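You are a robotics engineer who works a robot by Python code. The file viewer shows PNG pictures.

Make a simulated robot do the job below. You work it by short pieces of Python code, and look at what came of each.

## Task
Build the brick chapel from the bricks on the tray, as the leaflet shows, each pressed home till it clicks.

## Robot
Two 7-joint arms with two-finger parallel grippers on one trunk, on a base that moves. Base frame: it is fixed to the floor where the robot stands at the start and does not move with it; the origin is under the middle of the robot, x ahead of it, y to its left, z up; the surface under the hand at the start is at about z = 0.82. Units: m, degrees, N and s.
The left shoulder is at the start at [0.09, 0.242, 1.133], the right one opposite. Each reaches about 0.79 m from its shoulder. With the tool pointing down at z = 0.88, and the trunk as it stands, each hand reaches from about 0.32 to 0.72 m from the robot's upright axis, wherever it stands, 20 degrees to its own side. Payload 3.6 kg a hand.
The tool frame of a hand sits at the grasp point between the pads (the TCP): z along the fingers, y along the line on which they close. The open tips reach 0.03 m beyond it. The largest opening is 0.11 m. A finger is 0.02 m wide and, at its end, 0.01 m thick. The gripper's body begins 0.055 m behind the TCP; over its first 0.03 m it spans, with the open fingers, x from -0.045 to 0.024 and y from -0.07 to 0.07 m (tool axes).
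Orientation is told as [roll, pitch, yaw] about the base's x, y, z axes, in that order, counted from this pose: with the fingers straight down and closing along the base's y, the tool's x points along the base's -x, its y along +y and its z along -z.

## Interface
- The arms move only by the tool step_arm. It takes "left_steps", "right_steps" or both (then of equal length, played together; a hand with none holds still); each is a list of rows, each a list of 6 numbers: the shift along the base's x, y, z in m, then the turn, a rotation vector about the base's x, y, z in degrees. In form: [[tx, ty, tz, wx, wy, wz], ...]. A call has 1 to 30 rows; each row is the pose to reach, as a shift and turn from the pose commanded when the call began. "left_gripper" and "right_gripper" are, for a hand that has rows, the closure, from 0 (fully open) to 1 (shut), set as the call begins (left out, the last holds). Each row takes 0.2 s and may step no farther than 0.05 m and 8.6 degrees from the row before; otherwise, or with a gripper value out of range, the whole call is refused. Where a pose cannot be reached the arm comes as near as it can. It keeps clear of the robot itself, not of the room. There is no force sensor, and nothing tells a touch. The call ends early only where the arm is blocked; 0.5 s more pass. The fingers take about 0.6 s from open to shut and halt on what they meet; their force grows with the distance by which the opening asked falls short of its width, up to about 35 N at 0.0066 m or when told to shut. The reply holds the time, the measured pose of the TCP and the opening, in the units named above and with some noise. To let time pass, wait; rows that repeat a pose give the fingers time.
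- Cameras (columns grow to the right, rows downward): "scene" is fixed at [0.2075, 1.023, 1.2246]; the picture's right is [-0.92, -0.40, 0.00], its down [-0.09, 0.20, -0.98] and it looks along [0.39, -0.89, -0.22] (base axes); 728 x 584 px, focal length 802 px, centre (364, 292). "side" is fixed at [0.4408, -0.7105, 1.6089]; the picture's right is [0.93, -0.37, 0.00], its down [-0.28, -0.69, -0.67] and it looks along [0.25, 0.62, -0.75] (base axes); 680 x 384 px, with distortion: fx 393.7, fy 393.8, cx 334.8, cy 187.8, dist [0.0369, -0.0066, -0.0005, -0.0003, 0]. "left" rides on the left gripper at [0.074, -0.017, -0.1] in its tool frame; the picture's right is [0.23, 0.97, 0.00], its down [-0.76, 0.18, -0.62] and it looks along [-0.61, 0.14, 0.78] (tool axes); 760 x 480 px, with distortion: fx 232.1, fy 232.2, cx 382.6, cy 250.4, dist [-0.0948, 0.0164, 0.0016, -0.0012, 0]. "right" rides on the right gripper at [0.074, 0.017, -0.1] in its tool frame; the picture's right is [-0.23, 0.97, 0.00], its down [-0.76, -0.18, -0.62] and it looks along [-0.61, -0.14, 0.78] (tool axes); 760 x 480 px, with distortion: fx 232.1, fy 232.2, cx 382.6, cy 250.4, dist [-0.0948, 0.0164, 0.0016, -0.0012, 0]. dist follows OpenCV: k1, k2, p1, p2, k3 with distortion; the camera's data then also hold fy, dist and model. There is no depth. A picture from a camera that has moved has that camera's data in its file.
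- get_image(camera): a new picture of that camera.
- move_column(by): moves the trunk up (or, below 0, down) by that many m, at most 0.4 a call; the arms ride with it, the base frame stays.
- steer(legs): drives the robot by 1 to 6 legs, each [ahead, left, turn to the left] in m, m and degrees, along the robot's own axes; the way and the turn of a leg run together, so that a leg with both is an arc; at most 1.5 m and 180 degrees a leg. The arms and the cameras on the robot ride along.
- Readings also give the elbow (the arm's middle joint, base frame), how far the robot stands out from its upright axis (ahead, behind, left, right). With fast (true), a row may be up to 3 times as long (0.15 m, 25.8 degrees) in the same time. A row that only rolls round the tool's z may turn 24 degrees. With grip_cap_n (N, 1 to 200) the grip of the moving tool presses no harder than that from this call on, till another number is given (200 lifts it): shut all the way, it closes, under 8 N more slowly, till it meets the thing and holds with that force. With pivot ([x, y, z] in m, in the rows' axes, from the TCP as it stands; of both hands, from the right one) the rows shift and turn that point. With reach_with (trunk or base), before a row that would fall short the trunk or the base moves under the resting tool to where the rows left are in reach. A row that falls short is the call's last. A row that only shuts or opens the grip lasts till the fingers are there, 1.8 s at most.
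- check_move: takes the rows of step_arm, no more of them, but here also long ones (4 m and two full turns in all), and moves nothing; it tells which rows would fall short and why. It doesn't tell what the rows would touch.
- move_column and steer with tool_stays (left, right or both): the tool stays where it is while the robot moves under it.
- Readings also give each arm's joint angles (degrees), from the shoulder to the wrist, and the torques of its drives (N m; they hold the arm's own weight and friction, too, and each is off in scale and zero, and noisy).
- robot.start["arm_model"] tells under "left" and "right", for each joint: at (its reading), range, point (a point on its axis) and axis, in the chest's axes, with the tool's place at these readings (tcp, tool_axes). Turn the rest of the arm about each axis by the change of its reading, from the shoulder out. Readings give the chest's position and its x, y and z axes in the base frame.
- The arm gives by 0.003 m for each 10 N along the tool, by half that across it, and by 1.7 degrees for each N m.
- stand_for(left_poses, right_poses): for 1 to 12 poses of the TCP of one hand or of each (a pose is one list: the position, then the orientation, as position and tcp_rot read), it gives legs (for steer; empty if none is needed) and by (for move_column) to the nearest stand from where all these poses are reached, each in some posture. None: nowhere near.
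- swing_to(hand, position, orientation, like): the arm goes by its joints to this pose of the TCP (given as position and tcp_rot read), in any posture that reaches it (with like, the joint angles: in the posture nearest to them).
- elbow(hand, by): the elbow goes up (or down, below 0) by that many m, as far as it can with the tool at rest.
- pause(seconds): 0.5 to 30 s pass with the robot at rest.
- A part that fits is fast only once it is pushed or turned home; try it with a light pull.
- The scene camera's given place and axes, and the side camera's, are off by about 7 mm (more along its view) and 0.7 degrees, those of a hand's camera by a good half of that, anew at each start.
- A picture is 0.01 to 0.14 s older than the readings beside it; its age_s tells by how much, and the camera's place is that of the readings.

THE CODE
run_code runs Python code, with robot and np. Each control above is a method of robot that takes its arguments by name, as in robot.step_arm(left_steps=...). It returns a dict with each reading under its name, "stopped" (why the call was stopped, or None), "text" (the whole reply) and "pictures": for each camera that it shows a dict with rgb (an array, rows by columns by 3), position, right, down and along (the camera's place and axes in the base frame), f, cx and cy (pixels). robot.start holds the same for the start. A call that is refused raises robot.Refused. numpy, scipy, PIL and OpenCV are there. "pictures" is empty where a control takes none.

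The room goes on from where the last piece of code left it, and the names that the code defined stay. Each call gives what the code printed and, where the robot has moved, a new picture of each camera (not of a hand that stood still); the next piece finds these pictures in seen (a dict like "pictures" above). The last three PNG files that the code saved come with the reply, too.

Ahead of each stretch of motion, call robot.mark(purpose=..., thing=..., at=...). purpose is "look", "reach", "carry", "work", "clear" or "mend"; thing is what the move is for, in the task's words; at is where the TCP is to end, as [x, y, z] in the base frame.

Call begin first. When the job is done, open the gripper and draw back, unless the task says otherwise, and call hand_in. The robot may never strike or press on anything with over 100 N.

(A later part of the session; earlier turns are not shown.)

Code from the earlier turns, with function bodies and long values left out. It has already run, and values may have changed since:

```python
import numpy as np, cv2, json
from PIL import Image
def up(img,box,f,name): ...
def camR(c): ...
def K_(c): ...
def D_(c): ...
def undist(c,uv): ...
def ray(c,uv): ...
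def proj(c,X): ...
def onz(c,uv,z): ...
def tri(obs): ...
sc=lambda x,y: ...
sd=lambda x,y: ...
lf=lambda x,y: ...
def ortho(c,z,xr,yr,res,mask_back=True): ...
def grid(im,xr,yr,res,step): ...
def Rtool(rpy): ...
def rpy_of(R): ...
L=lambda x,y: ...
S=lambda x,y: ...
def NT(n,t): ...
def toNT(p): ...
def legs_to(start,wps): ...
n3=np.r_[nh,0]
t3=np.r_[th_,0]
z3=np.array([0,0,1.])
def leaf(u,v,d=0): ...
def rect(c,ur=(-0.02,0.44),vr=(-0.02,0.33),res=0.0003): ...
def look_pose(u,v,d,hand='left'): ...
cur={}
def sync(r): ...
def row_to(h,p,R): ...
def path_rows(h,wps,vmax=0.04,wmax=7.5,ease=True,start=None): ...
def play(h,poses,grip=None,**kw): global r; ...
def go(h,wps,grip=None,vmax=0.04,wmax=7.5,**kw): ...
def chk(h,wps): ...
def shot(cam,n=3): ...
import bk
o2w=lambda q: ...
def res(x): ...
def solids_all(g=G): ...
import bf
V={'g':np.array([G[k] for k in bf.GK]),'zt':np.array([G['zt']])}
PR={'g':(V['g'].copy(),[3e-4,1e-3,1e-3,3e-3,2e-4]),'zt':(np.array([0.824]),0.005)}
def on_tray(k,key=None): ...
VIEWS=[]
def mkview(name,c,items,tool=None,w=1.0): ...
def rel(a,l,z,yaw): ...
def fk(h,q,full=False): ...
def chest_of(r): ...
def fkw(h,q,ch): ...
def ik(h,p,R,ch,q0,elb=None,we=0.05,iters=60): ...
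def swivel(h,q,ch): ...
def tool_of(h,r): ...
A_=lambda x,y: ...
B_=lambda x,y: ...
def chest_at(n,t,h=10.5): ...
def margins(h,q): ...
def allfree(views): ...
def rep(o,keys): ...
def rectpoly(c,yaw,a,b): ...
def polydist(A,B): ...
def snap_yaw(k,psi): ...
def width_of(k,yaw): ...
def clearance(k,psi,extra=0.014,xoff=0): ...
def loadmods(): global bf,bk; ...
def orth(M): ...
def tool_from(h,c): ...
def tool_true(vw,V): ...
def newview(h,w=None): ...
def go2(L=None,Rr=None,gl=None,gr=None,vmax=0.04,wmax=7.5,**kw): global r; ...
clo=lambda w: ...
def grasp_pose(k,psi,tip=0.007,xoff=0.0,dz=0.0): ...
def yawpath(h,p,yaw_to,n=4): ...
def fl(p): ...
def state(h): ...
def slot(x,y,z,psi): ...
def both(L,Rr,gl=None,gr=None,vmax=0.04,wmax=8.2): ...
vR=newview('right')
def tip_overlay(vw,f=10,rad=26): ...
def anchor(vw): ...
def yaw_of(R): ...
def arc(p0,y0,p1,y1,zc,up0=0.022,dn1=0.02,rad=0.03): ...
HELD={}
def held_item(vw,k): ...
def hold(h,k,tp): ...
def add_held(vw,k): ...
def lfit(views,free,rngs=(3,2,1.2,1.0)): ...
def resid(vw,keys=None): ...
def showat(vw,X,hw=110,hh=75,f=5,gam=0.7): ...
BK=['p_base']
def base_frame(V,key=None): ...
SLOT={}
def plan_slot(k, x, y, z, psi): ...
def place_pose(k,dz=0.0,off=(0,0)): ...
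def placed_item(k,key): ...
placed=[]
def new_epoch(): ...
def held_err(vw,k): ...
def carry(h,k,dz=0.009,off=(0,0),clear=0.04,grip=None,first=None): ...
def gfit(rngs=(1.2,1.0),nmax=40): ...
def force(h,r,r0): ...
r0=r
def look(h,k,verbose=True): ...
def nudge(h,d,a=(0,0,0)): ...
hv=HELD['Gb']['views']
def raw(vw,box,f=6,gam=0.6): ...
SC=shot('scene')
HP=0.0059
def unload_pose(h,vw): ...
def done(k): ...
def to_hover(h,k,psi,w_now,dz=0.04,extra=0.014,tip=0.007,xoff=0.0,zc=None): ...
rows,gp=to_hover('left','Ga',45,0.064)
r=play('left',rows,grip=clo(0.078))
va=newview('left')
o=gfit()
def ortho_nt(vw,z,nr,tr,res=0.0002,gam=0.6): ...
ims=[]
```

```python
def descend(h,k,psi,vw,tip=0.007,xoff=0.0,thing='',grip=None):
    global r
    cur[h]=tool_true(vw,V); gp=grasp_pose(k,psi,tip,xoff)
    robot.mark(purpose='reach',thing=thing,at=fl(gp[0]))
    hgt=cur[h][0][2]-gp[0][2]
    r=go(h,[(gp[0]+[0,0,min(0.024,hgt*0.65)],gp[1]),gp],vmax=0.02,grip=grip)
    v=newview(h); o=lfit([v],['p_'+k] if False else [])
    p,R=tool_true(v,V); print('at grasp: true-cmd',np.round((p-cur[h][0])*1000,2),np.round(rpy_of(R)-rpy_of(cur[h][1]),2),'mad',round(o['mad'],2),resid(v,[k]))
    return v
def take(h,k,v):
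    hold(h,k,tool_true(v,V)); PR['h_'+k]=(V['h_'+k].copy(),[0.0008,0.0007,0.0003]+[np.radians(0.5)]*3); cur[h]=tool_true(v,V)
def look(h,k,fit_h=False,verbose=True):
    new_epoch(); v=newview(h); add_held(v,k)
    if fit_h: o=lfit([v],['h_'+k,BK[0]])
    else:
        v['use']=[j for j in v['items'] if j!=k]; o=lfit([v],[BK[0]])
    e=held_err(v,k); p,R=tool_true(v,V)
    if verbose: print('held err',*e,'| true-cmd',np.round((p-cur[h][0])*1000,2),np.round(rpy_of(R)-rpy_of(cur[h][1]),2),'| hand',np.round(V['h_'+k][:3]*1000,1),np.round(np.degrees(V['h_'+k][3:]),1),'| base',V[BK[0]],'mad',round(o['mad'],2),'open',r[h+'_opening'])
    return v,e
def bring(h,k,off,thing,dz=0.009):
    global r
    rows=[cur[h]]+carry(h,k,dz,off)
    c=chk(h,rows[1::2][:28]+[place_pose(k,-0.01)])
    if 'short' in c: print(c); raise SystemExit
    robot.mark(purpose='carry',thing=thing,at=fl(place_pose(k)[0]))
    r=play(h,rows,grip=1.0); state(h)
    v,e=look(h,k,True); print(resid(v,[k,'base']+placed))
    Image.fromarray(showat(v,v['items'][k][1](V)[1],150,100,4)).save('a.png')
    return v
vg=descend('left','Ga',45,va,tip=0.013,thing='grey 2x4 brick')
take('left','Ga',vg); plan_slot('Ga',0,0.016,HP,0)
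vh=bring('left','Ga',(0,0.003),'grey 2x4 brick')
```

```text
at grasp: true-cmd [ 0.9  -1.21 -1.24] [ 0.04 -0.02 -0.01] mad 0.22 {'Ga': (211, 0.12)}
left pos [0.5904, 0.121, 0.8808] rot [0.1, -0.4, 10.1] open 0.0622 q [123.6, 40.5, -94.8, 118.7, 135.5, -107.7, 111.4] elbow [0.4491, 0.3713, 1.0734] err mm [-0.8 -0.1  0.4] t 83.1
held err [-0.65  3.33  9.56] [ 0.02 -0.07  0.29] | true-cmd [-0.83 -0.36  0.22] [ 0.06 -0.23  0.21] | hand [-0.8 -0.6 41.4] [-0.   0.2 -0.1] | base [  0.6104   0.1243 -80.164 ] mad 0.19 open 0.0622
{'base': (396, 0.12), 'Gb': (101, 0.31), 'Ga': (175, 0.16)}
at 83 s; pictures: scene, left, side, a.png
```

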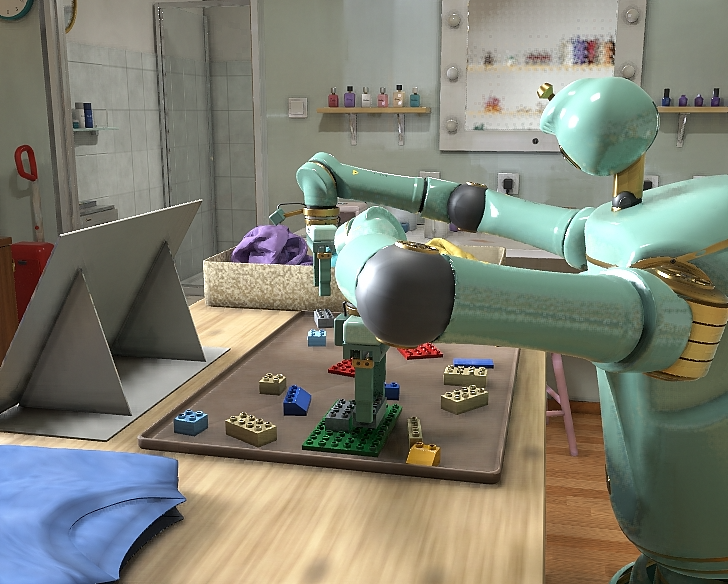

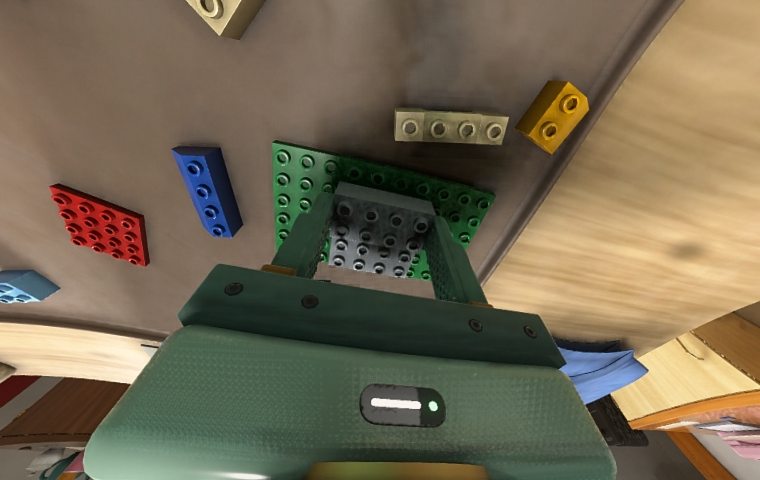

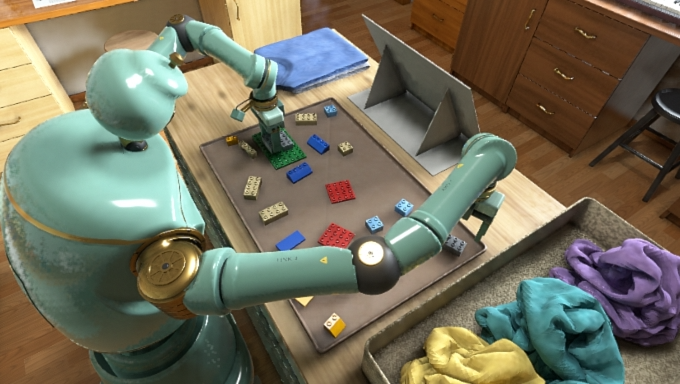

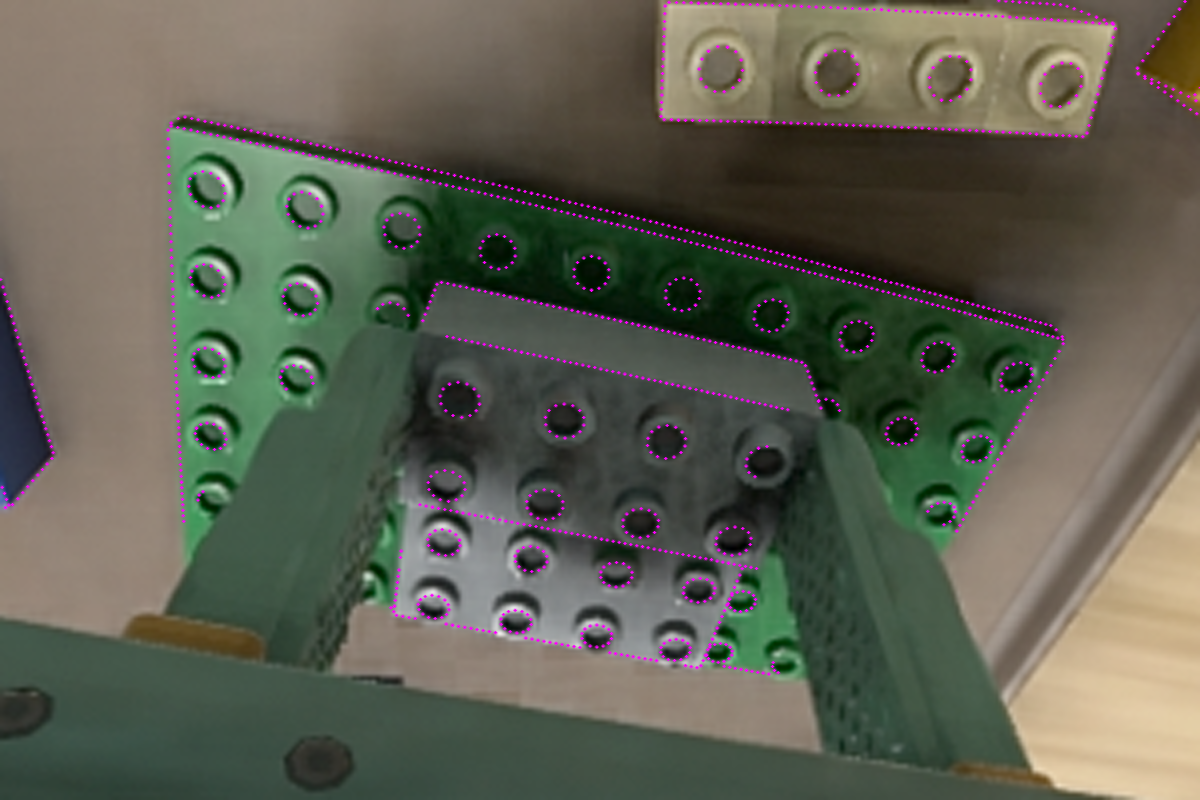

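```python
def onto(h,k,e,thing,dz=2.8,bias=(0,0)):
    global r
    d,a=e; a=np.array([a[0] if abs(a[0])>0.6 else 0,a[1] if abs(a[1])>0.6 else 0,a[2]])
    robot.mark(purpose='work',thing=thing,at=fl(place_pose(k)[0]))
    lat=[-d[0]+bias[0],-d[1]+bias[1]]
    rows=[nudge(h,lat+[min(0,6.5-d[2])],-a),nudge(h,lat+[dz-d[2]],-a)]
    r=play(h,rows); return look(h,k)
def press(h,k,e,over=12.0,tilt=0.0):
    # push so that the aim lies `over` mm under the seat, then take the load off
    global r
    v0=HELD[k]['views'][-1]; p,R=tool_true(v0,V); gap=(p[2]-cur[h][0][2])*1000; top=e[0][2]-gap   # aim's height over the seat
    n=max(2,int(np.ceil((top+over)/5))); rows=[nudge(h,[0,0,-(top+over)*f],np.array(tilt)*f*np.ones(3) if np.ndim(tilt) else (0,0,0)) for f in np.linspace(0,1,n+1)[1:]]
    rows+=[rows[-1],nudge(h,[0,0,-top-0.8])]
    r=play(h,rows); state(h); return look(h,k)
r0=r
v,e=onto('left','Ga',held_err(vh,'Ga'),'grey 2x4 brick'); print(force('left',r,r0))
```

```text
held err [-0.97 -0.52  4.08] [ 0.02 -0.17 -0.14] | true-cmd [-0.06 -1.27  1.5 ] [ 0.15 -0.23  0.03] | hand [-0.8 -0.6 41.4] [-0.   0.2 -0.1] | base [  0.6105   0.1244 -80.1952] mad 0.19 open 0.0622
(array([-1. ,  1.9, -0. ]), array([-0.6 , -0.43, -0.06]))
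at 84 s; pictures: scene, left, side
```

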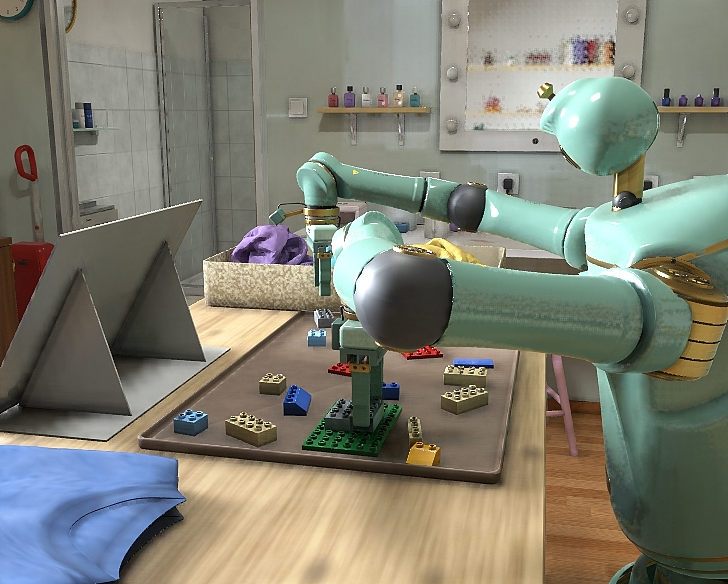

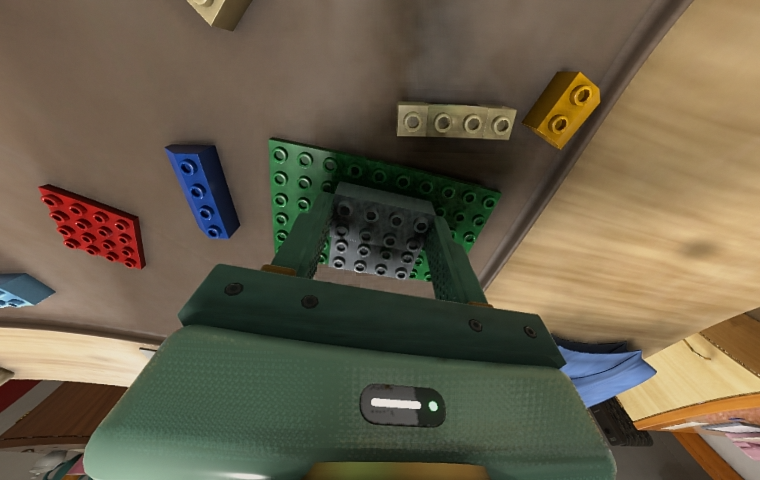

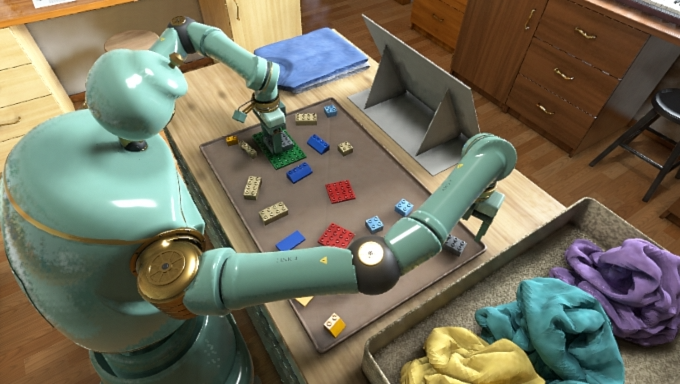

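```python
def settle(h,k,e,gain=1.0,aim=2.5):
    global r
    v0=HELD[k]['views'][-1]; p,R=tool_true(v0,V); gap=(p[2]-cur[h][0][2])*1000; top=e[0][2]-gap
    r=play(h,[nudge(h,[-e[0][0]*gain,-e[0][1]*gain,aim-top],(0,0,-e[1][2] if abs(e[1][2])>0.3 else 0))]); return look(h,k)
v,e=settle('left','Ga',e); print(force('left',r,r0))
```

```text
held err [ 0.05 -0.17  3.7 ] [ 0.02 -0.09 -0.  ] | true-cmd [ 0.08 -1.01  1.2 ] [ 0.08 -0.23  0.01] | hand [-0.8 -0.6 41.4] [-0.   0.2 -0.1] | base [  0.6105   0.1244 -80.3554] mad 0.21 open 0.0622
(array([ 0.2,  0.2, -0.9]), array([-0.23, -0.01, -0.01]))
at 84 s; pictures: scene, side
```

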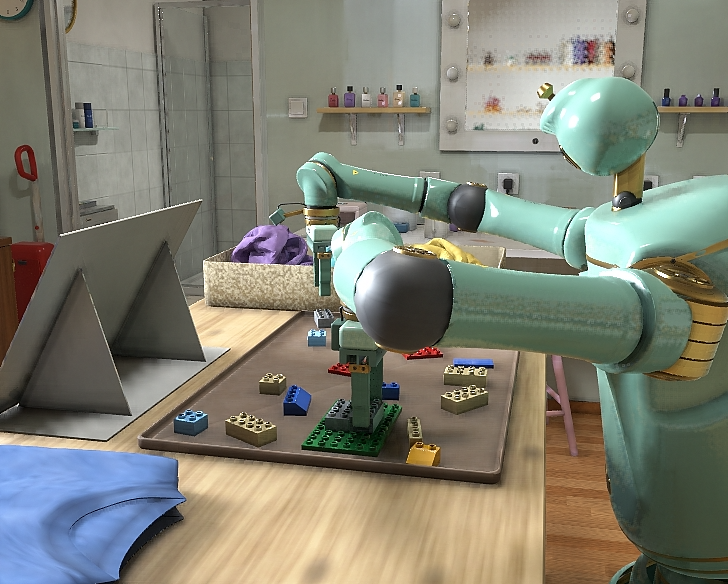

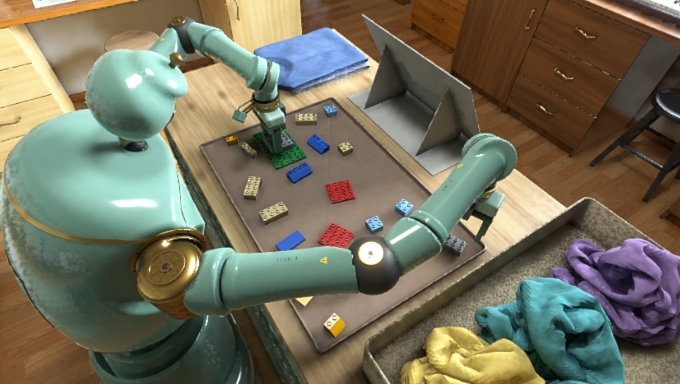

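```python
v,e=press('left','Ga',e,11.5,np.array([0.5,0,0])); print(force('left',r,r0))
def slip(k):
    hv=[x for x in HELD[k]['views']]; a=[x for x in hv if x.get('use') is None][-1]; b=hv[-1]
    kind,fn,_=a['items'][k]; R,p=fn(V); sh=bk.shape(kind,bf.gof(V)); c=bf.camof(a,V)
    top=np.array([(x,y,sh['h']) for x,y in((-1,-1),(1,-1),(1,1),(-1,1))])*[sh['a']-0.002,sh['b']-0.002,1]
    m=np.zeros((480,760),'uint8'); cv2.fillConvexPoly(m,cv2.convexHull(np.round(proj(c,np.vstack([top,top-[0,0,sh['h']-0.002]])@R.T+p)).astype('int32')),1); m[a['mask']]=0
    f=lambda v:(lambda g:g-cv2.GaussianBlur(g,(0,0),3))(np.log(cv2.cvtColor(v['c']['rgb'],cv2.COLOR_RGB2GRAY).astype('f')+10))
    try: cc,W=cv2.findTransformECC(f(a),f(b),np.eye(2,3,dtype='f'),cv2.MOTION_TRANSLATION,(3,50,1e-5),m,1); return round(cc,2),np.round(W[:,2],2)
    except Exception as ex: return 'no match'
print('slip px',slip('Ga'))
Image.fromarray(showat(v,v['items']['Ga'][1](V)[1],130,80,5)).save('a.png')
```

```text
left pos [0.5926, 0.1217, 0.8712] rot [-0.1, -0.2, 9.4] open 0.0622 q [122.1, 40.9, -95.0, 118.5, 133.7, -107.0, 109.9] elbow [0.4513, 0.3757, 1.0667] err mm [-1.1 -1.5  1. ] t 85.9
held err [ 0.05 -0.2  -0.03] [ 0.07  0.12 -0.02] | true-cmd [-0.87  0.02  0.78] [-0.14 -0.18 -0.05] | hand [-0.8 -0.6 41.4] [-0.   0.2 -0.1] | base [  0.6095   0.1253 -80.3986] mad 0.19 open 0.0622
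(array([-3. ,  0. ,  0.2]), array([-0.02, -0.48,  0.04]))
slip px (0.96, array([-0.04,  0.05], dtype=float32))
at 86 s; pictures: scene, left, side, a.png
```

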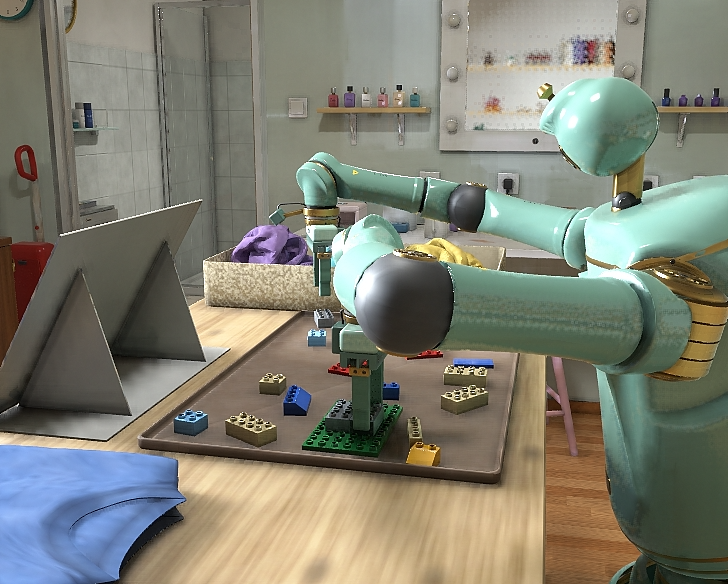

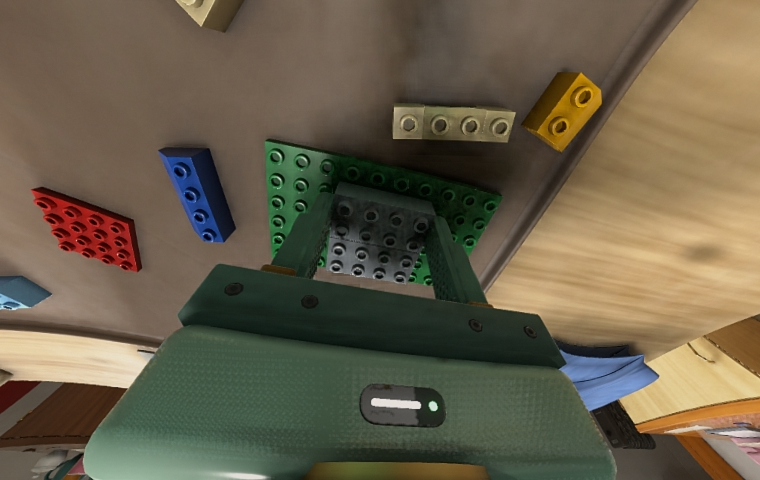

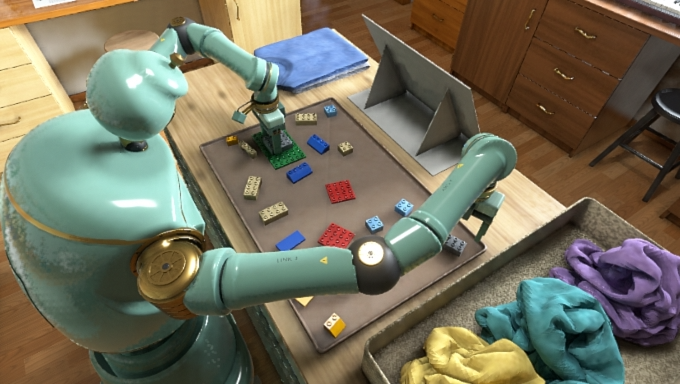

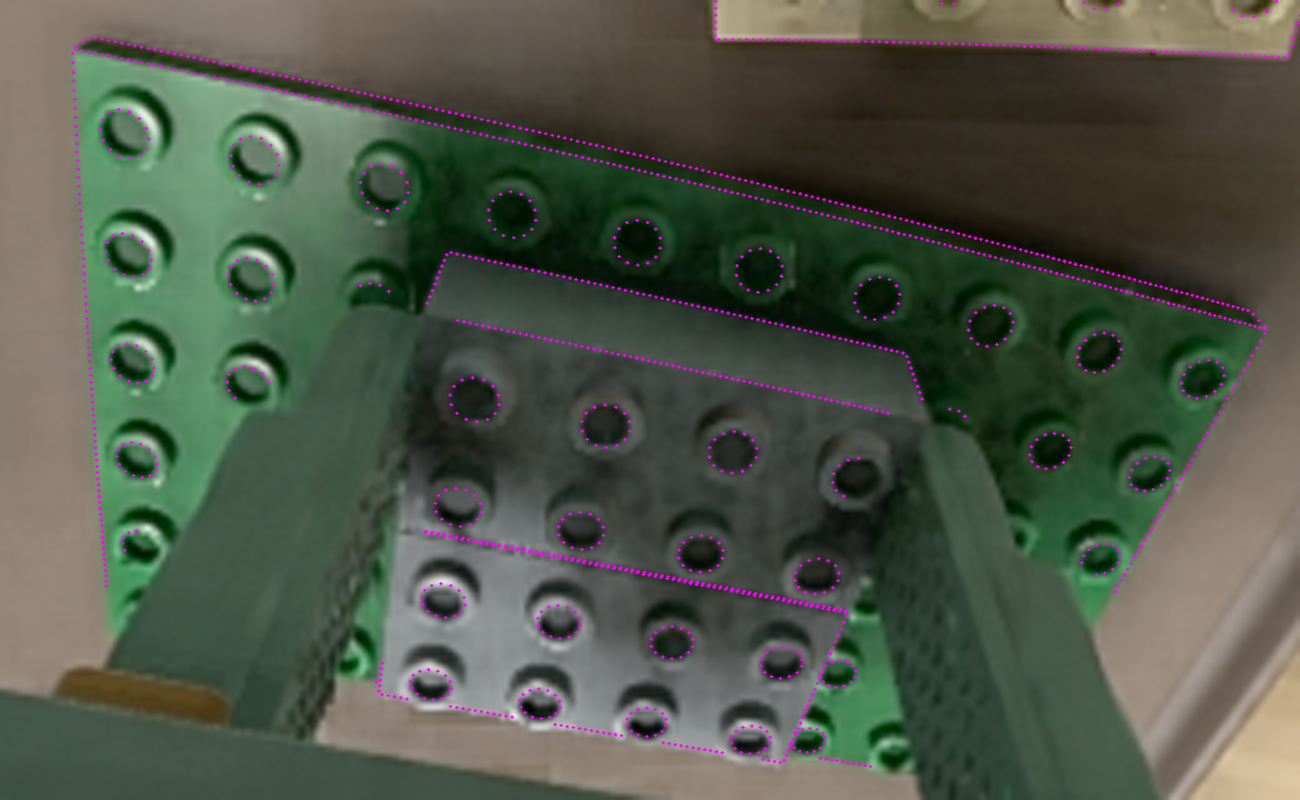

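```python
done('Ga')
def ortho_nt(vw,z,nr,tr,res=0.0002,gam=0.6,fing=None):
    c=bf.camof(vw,V); ns=np.arange(nr[1],nr[0],-res); ts=np.arange(tr[1],tr[0],-res); N_,T_=np.meshgrid(ns,ts,indexing='ij')
    uv=proj(c,N_.reshape(-1,1)*n3+T_.reshape(-1,1)*t3+z*z3)
    im=cv2.remap((255*(c['rgb']/255)**gam).astype('uint8'),uv[:,0].reshape(N_.shape).astype('f'),uv[:,1].reshape(N_.shape).astype('f'),cv2.INTER_CUBIC).copy()
    for n in np.arange(np.ceil(nr[0]*100)/100,nr[1],0.01):
        y=int((nr[1]-n)/res); cv2.line(im,(0,y),(15,y),(255,255,0),1); cv2.putText(im,'%.2f'%n,(17,y+4),0,0.35,(255,255,0),1)
    for t in np.arange(np.ceil(tr[0]*100)/100,tr[1],0.01):
        x=int((tr[1]-t)/res); cv2.line(im,(x,0),(x,15),(255,255,0),1); cv2.putText(im,'%.2f'%t,(x-15,27),0,0.35,(255,255,0),1)
    if fing is not None:
        (p,R),w=fing
        for sg in(-1,1):
            q=toNT(np.array([p+R@[x,sg*y,0] for x,y in((-.01,w/2),(.01,w/2),(.01,w/2+.0115),(-.01,w/2+.0115))]))
            cv2.polylines(im,[np.round(np.c_[(tr[1]-q[:,1])/res,(nr[1]-q[:,0])/res]).astype('int32')],True,(255,0,255),1)
    return im
Image.fromarray(ortho_nt(vR,0.835,(0.76,0.86),(-0.58,-0.43),fing=(grasp_pose('Gc',-157),0.076))).save('a.png')
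ch=chest_of(r)
for nm,(p,R) in dict(G3=slot(0.048,0,0.04,-90),G3up=slot(0.048,0,0.10,-90),arch=grasp_pose('arch',12),Tb=grasp_pose('Tb',-38),Sa=grasp_pose('Sa',10),tileB=grasp_pose('tileB',-171),Td=grasp_pose('Td',-129),roof=slot(0.032,-0.016,0.13,0)).items():
    for sw in(0,15,30):
        q,e_=ik('right',p,Rtool([0,0,-80]),ch,r['right_joint angles'],sw); print(nm,sw,np.round(q),round(e_,4))
```

```text
G3 0 [ 114.  -26.  -86.   50. -126.  115.  -51.] 0.0
G3 15 [ 121.  -26.  -97.   50. -108.  106.  -47.] 0.0
G3 30 [ 127.  -28. -108.   50.  -91.   97.  -46.] 0.0
G3up 0 [ 120.  -28.  -81.   46. -129.  123.  -58.] 0.0
G3up 15 [ 127.  -28.  -92.   46. -110.  114.  -54.] 0.0
G3up 30 [ 133.  -28. -103.   46.  -92.  107.  -52.] 0.0
arch 0 [ 113.  -19.  -86.   79. -125.  114.  -29.] 0.0
arch 15 [ 123.  -19.  -95.   79. -107.  101.  -24.] 0.0
arch 30 [ 132.  -20. -104.   79.  -90.   89.  -23.] 0.0
Tb 0 [ 113.    5.  -85.  118. -122.  114.  -14.] 0.0
Tb 15 [ 125.    5.  -95.  118. -106.   96.   -7.] 0.0
Tb 30 [ 138.    3. -104.  118.  -92.   79.   -5.] 0.0
Sa 0 [ 113.  -11.  -88.   52. -126.  114.  -64.] 0.0
Sa 15 [ 120.  -11. -100.   52. -108.  105.  -60.] 0.0
Sa 30 [ 126.  -13. -112.   52.  -90.   96.  -59.] 0.0
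tileB 0 [ 115.   47.  -86.  143. -118.  112.  -30.] 0.0
tileB 15 [ 134.   45. -106.  143. -105.   93.  -23.] 0.0
tileB 30 [ 151.   39. -123.  143.  -94.   75.  -21.] 0.0
Td 0 [ 124.   76.  -98.  133. -120.  113.  -69.] 0.0
Td 15 [ 164.   69. -143.  133. -106.   94.  -63.] 0.0
Td 30 [ 178.   57. -162.  133.  -93.   76.  -60.] 0.0
roof 0 [ 123.  -26.  -79.   43. -131.  128.  -64.] 0.0
roof 15 [ 129.  -26.  -91.   43. -112.  119.  -60.] 0.0
roof 30 [ 135.  -27. -102.   43.  -94.  112.  -58.] 0.0
at 86 s; pictures: a.png
```

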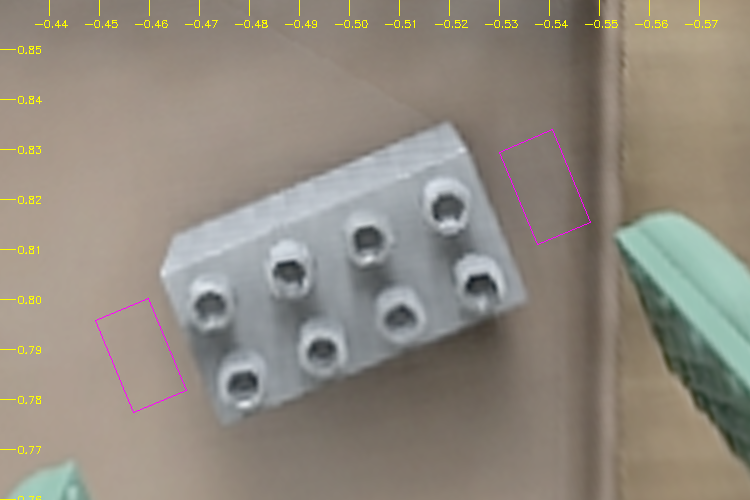

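```python
def stretch(h,W,n,vmax=0.04,wmax=8.2):
    rows=path_rows(h,W,vmax,wmax)
    if len(rows)>=n: return rows
    lo,hi=0.02,1.0
    for i in range(20):
        m=(lo+hi)/2
        if len(path_rows(h,W,vmax*m,wmax*m))>n: lo=m
        else: hi=m
    return path_rows(h,W,vmax*hi,wmax*hi)
def leave_rows(h,p1,yaw1,up0=0.03):
    p0,Ra=cur[h]; zc=max(p0[2]+0.045,p1[2])
    return [cur[h]]+path_rows(h,arc(p0,yaw_of(Ra),p1,yaw1,zc,up0=up0,dn1=0.0),0.04,8.2)
park=np.r_[NT(0.60,0.22),0.96]
Lrows=leave_rows('left',park,-20)
cur['right']=tool_true(vR,V); gp=grasp_pose('Gc',-157,tip=0.008)
Rrows=stretch('right',[(gp[0]+[0,0,0.03],gp[1]),gp],len(Lrows),0.02)
robot.mark(purpose='reach',thing='grey 2x4 brick',at=fl(gp[0]))
r=go2(dict(rows=Lrows),dict(rows=Rrows),clo(0.078),clo(0.074)); state('left'); state('right')
vg=newview('right'); o=lfit([vg],[]); p,R=tool_true(vg,V); print(np.round((p-cur['right'][0])*1000,2),np.round(rpy_of(R)-rpy_of(cur['right'][1]),2),o['mad'],resid(vg))
Image.fromarray(showat(vg,np.r_[V['p_Gc'][:2],0.83],150,100,4)).save('a.png')
```

```text
left pos [0.5471, 0.3238, 0.9609] rot [0.1, 0.0, -20.0] open 0.0785 q [132.0, 70.8, -89.7, 112.9, 156.4, -135.7, 64.5] elbow [0.3043, 0.4529, 1.061] err mm [-2.8 -1.9  0.9] t 88.3
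right pos [0.8816, -0.343, 0.8619] rot [0.0, 0.2, -147.3] open 0.0742 q [110.9, 40.0, -84.2, 57.2, -132.6, 118.3, -44.8] elbow [0.6141, -0.4559, 1.0233] err mm [-1.6  0.3  0.2] t 88.3
[-0.85 -0.27 -0.42] [-0.    0.08 -0.32] 0.18643866808249754 {'Gc': (222, 0.16), 'Tb': (26, 0.11), 'Bb': (36, 0.12), 'Bc': (76, 0.15), 'Ra': (57, 0.09), 'Sb': (26, 0.05)}
at 88 s; pictures: scene, right, left, side, a.png
```

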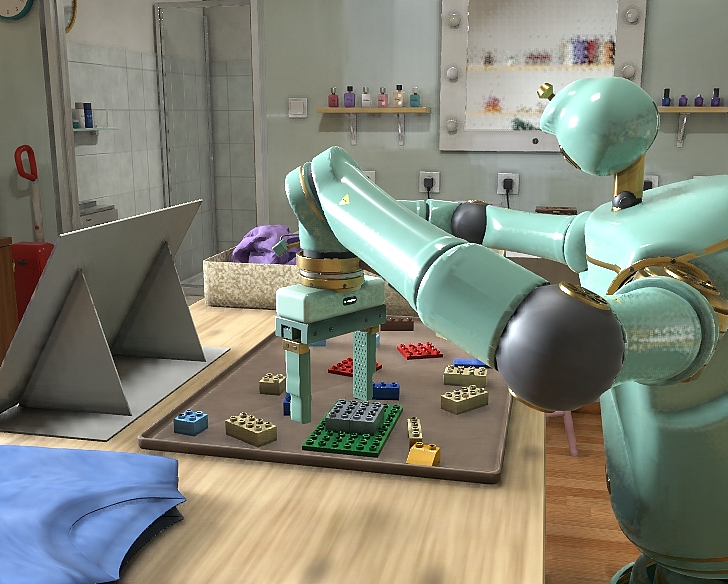

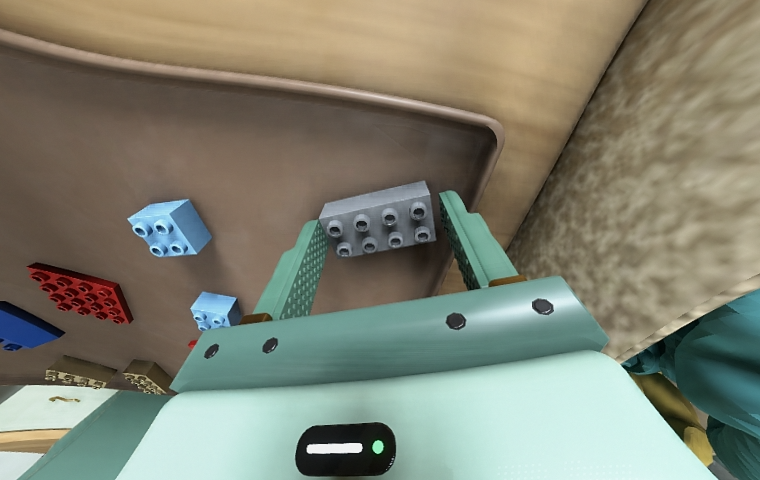

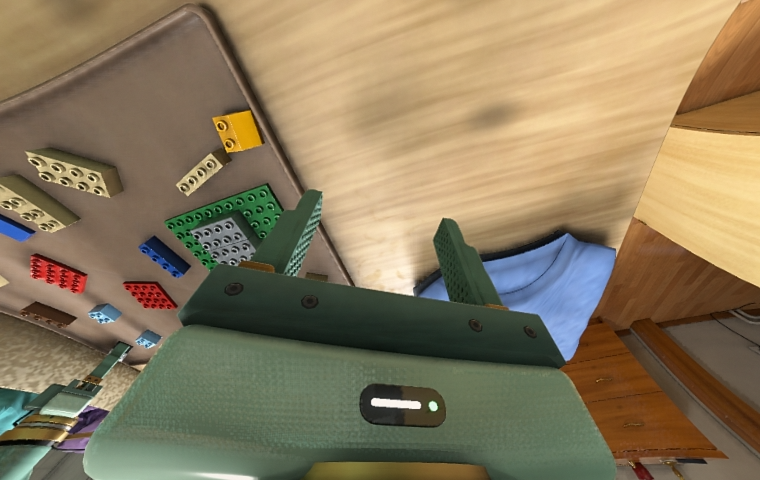

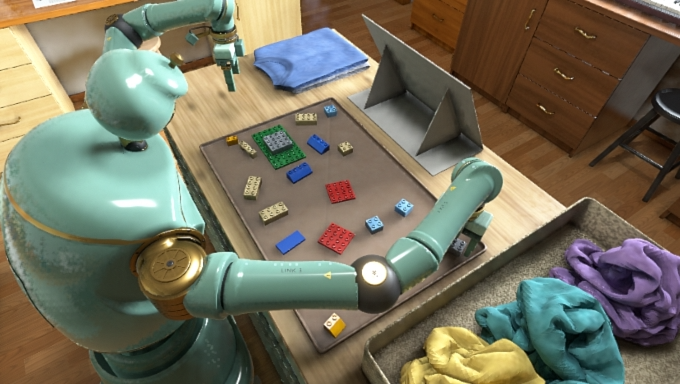

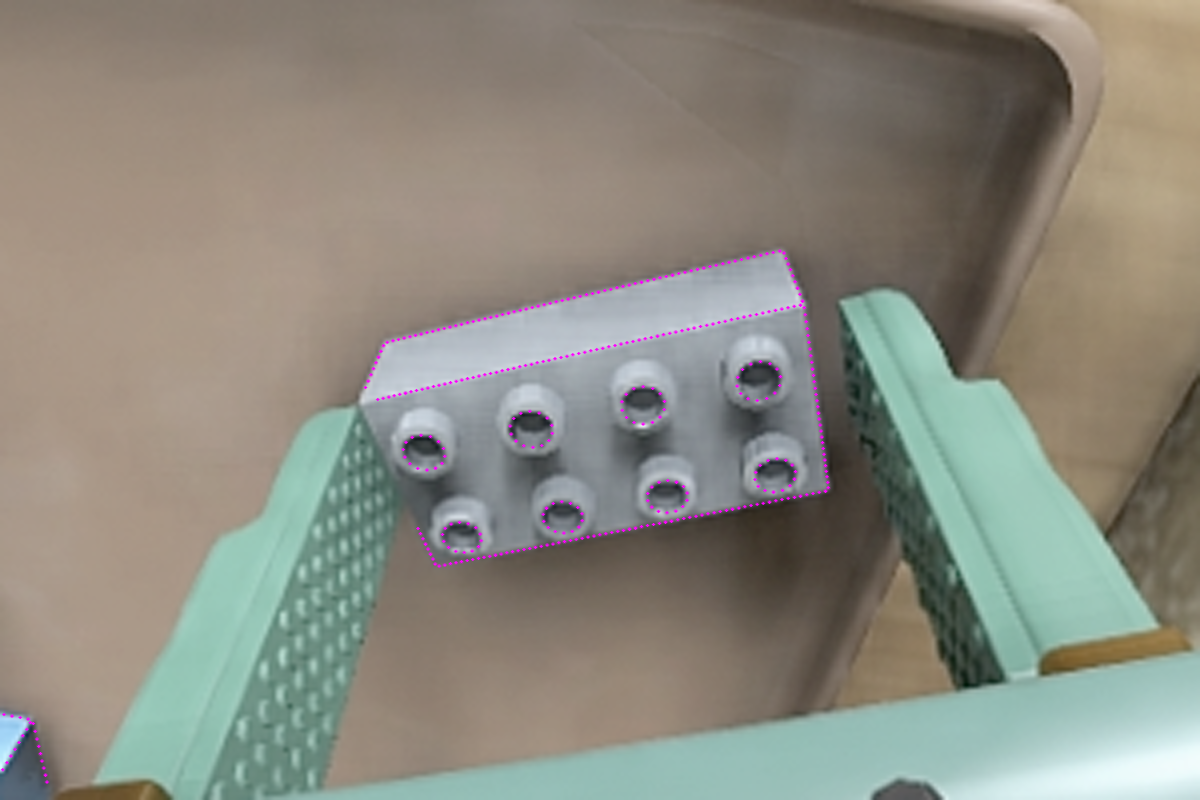

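```python
take('right','Gc',vg); plan_slot('Gc',0.048,0,HP,-90)
robot.mark(purpose='carry',thing='grey 2x4 brick',at=fl(place_pose('Gc')[0]))
p0,Ra=cur['right']
r=play('right',[cur['right']]+path_rows('right',[(p0+[0,0,0.025],Ra),(p0+[0,0,0.045]+0.02*t3,Ra)],0.03),grip=1.0); state('right')
r=robot.steer(legs=legs_to(r['robot x, y, heading'],[(*NT(0.124,-0.068),10.7)])); print(r['stopped'],r['robot x, y, heading'],toNT(r['robot x, y, heading']))
r_=robot.get_image(camera='right'); sync(r)
for h in('left','right'): cur[h]=tool_from(h,robot.get_image(camera=h)['pictures'][h])
p1,R1=place_pose('Gc',0.009,(0.003,0)); p0,Ra=cur['right']
W=arc(p0,yaw_of(Ra),p1+[0,0,0.012],yaw_of(R1),max(p0[2],place_pose('Gc',0.036)[0][2]),up0=0,dn1=0.008); W[-1]=(W[-1][0],R1)
rows=path_rows('right',W,0.04,8.2); rows=rows[:-1]+path_rows('right',[W[-1],(p1,R1)],0.008,8,False,start=rows[-2])
c=chk('right',rows[::2]+[place_pose('Gc',-0.01)]); print(c)
if 'short' not in c:
    r=play('right',rows); state('right')
    vh,e=look('right','Gc',True); print(resid(vh,['Gc','base']+placed))
    Image.fromarray(showat(vh,vh['items']['Gc'][1](V)[1],150,100,4)).save('a.png')
```

```text
right pos [0.8784, -0.3254, 0.9072] rot [-0.1, 0.1, -147.3] open 0.0623 q [117.0, 37.6, -86.5, 56.6, -132.7, 124.2, -46.1] elbow [0.62, -0.4401, 1.0476] err mm [-0.3 -1.5  0.9] t 89.9
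None [0.1324, -0.0387, 10.8] [ 0.1231 -0.0622]
every row is in reach
right pos [0.603, 0.1746, 0.8757] rot [0.0, 0.0, -80.7] open 0.0623 q [113.7, -10.8, -84.5, 72.8, -127.2, 117.7, -44.2] elbow [0.5966, -0.1137, 1.0374] err mm [ 1.9 -0.2 -0.5] t 95.0
held err [ 2.58 -0.56  8.66] [ 0.04 -0.17 -0.07] | true-cmd [ 0.07 -0.62 -0.5 ] [ 0.04  0.02 -0.23] | hand [ 1.   0.4 37.4] [ 0.1  0.1 -0.1] | base [  0.6093   0.1252 -80.4463] mad 0.23 open 0.0623
{'base': (228, 0.14), 'Gb': (78, 0.38), 'Ga': (83, 0.34), 'Gc': (183, 0.09)}
at 95 s; pictures: scene, right, left, side, a.png
```

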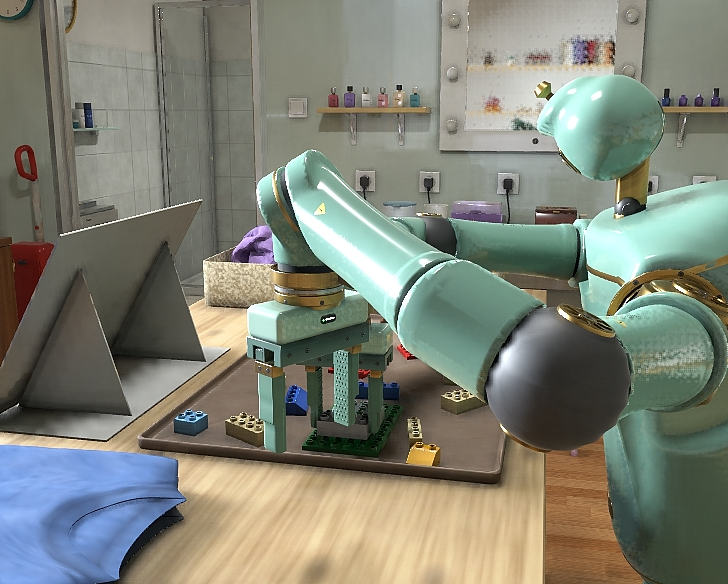

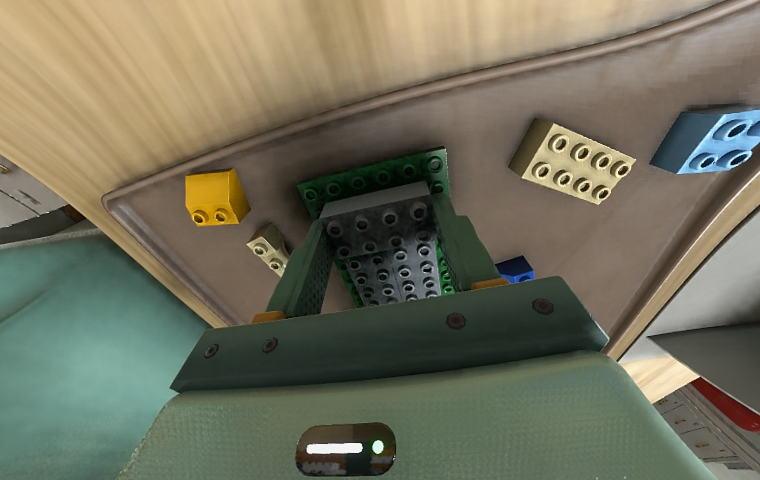

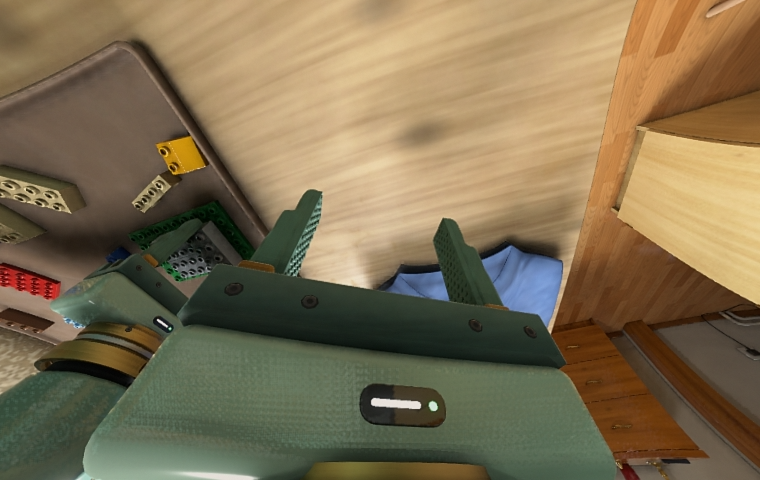

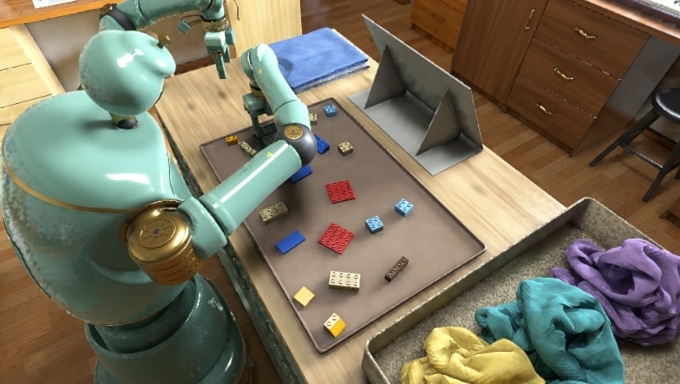

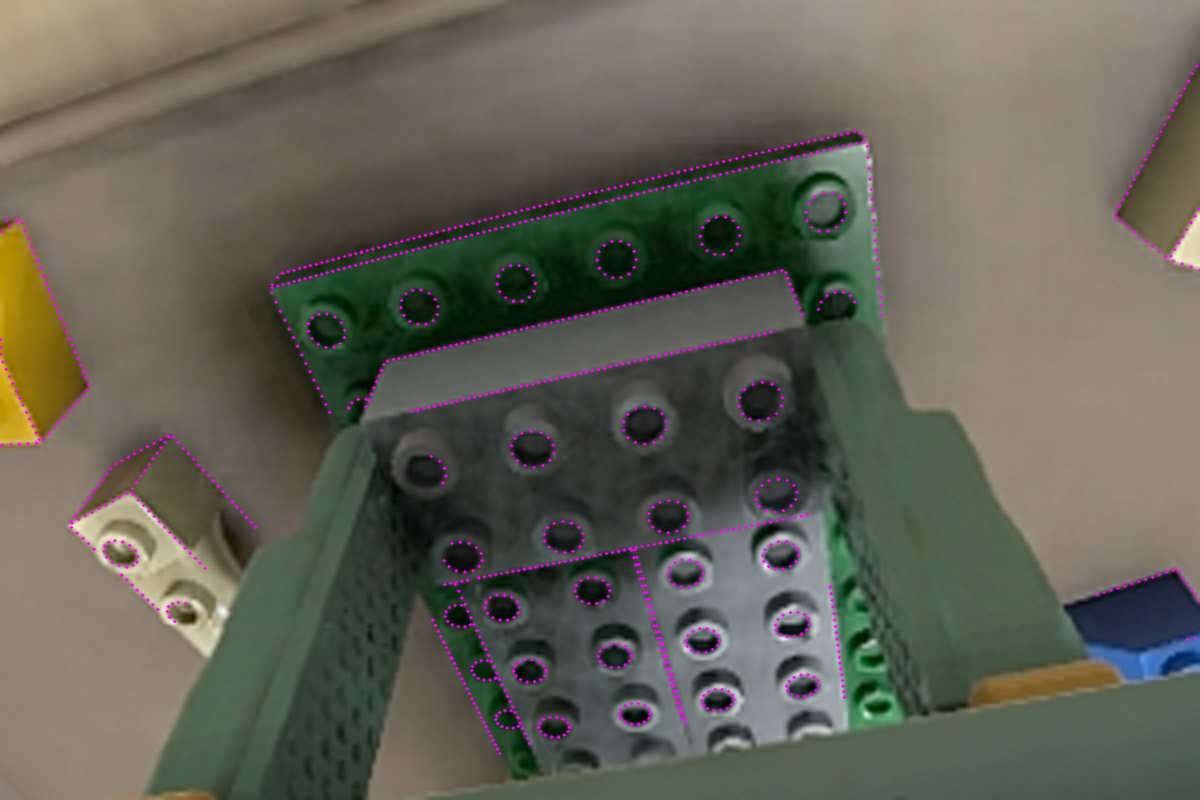

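```python
def tiltcomp(h,over):
    _,_,pts=fkw(h,r[h+'_joint angles'],chest_of(r)); d=pts[5]-pts[1]; d[2]=0; d/=np.linalg.norm(d)
    return base_frame(V)[0].T@np.cross(z3,d)*0.04*over
def seat(h,k,e,thing,over=11.5,tol=0.45,bias=(0,0)):
    v,e=onto(h,k,e,thing,bias=bias)
    for i in range(3):
        if (np.abs(e[0][:2]).max()<tol and abs(e[1][2])<0.6) or (e[0][2]<3.5 and np.abs(e[0][:2]).max()<0.7): break
        v,e=settle(h,k,e)
    else:
        if np.abs(e[0][:2]).max()>tol: print('NOT CENTRED'); return v,e
    v,e=press(h,k,e,over,tiltcomp(h,over)); print('slip px',slip(k),'SEATED' if abs(e[0][2])<0.7 else 'NOT SEATED')
    Image.fromarray(showat(v,v['items'][k][1](V)[1],130,80,4)).save('b.png')
    return v,e
v,e=seat('right','Gc',e,'grey 2x4 brick')
```

```text
held err [ 1.77 -0.15  3.81] [ 0.08 -0.13  0.16] | true-cmd [ 0.41 -0.48  0.51] [ 0.   -0.02  0.14] | hand [ 1.   0.4 37.4] [ 0.1  0.1 -0.1] | base [  0.61     0.1236 -80.2382] mad 0.27 open 0.0623
held err [ 1.67 -0.02  3.69] [-0.01 -0.39  0.08] | true-cmd [0.25 0.85 1.19] [0.09 0.24 0.2 ] | hand [ 1.   0.4 37.4] [ 0.1  0.1 -0.1] | base [  0.6102   0.1235 -80.1029] mad 0.26 open 0.0623
held err [-0.07  0.02  3.64] [ 0.02 -0.39  0.07] | true-cmd [0.39 0.36 1.14] [0.06 0.24 0.25] | hand [ 1.   0.4 37.4] [ 0.1  0.1 -0.1] | base [  0.6104   0.1231 -80.0422] mad 0.25 open 0.0623
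right pos [0.6026, 0.1686, 0.8669] rot [0.0, 0.0, -80.2] open 0.0623 q [111.6, -9.7, -84.1, 74.6, -129.3, 118.0, -44.4] elbow [0.5992, -0.1196, 1.0276] err mm [ 1.2 -0.1  0.7] t 98.1
held err [-0.01 -0.07  0.35] [-0.   -0.19 -0.04] | true-cmd [0.25 0.14 1.15] [0.08 0.05 0.15] | hand [ 1.   0.4 37.4] [ 0.1  0.1 -0.1] | base [  0.6102   0.1227 -80.0297] mad 0.29 open 0.0623
slip px (0.96, array([0.11, 0.09], dtype=float32)) SEATED
at 98 s; pictures: scene, right, side, b.png
```

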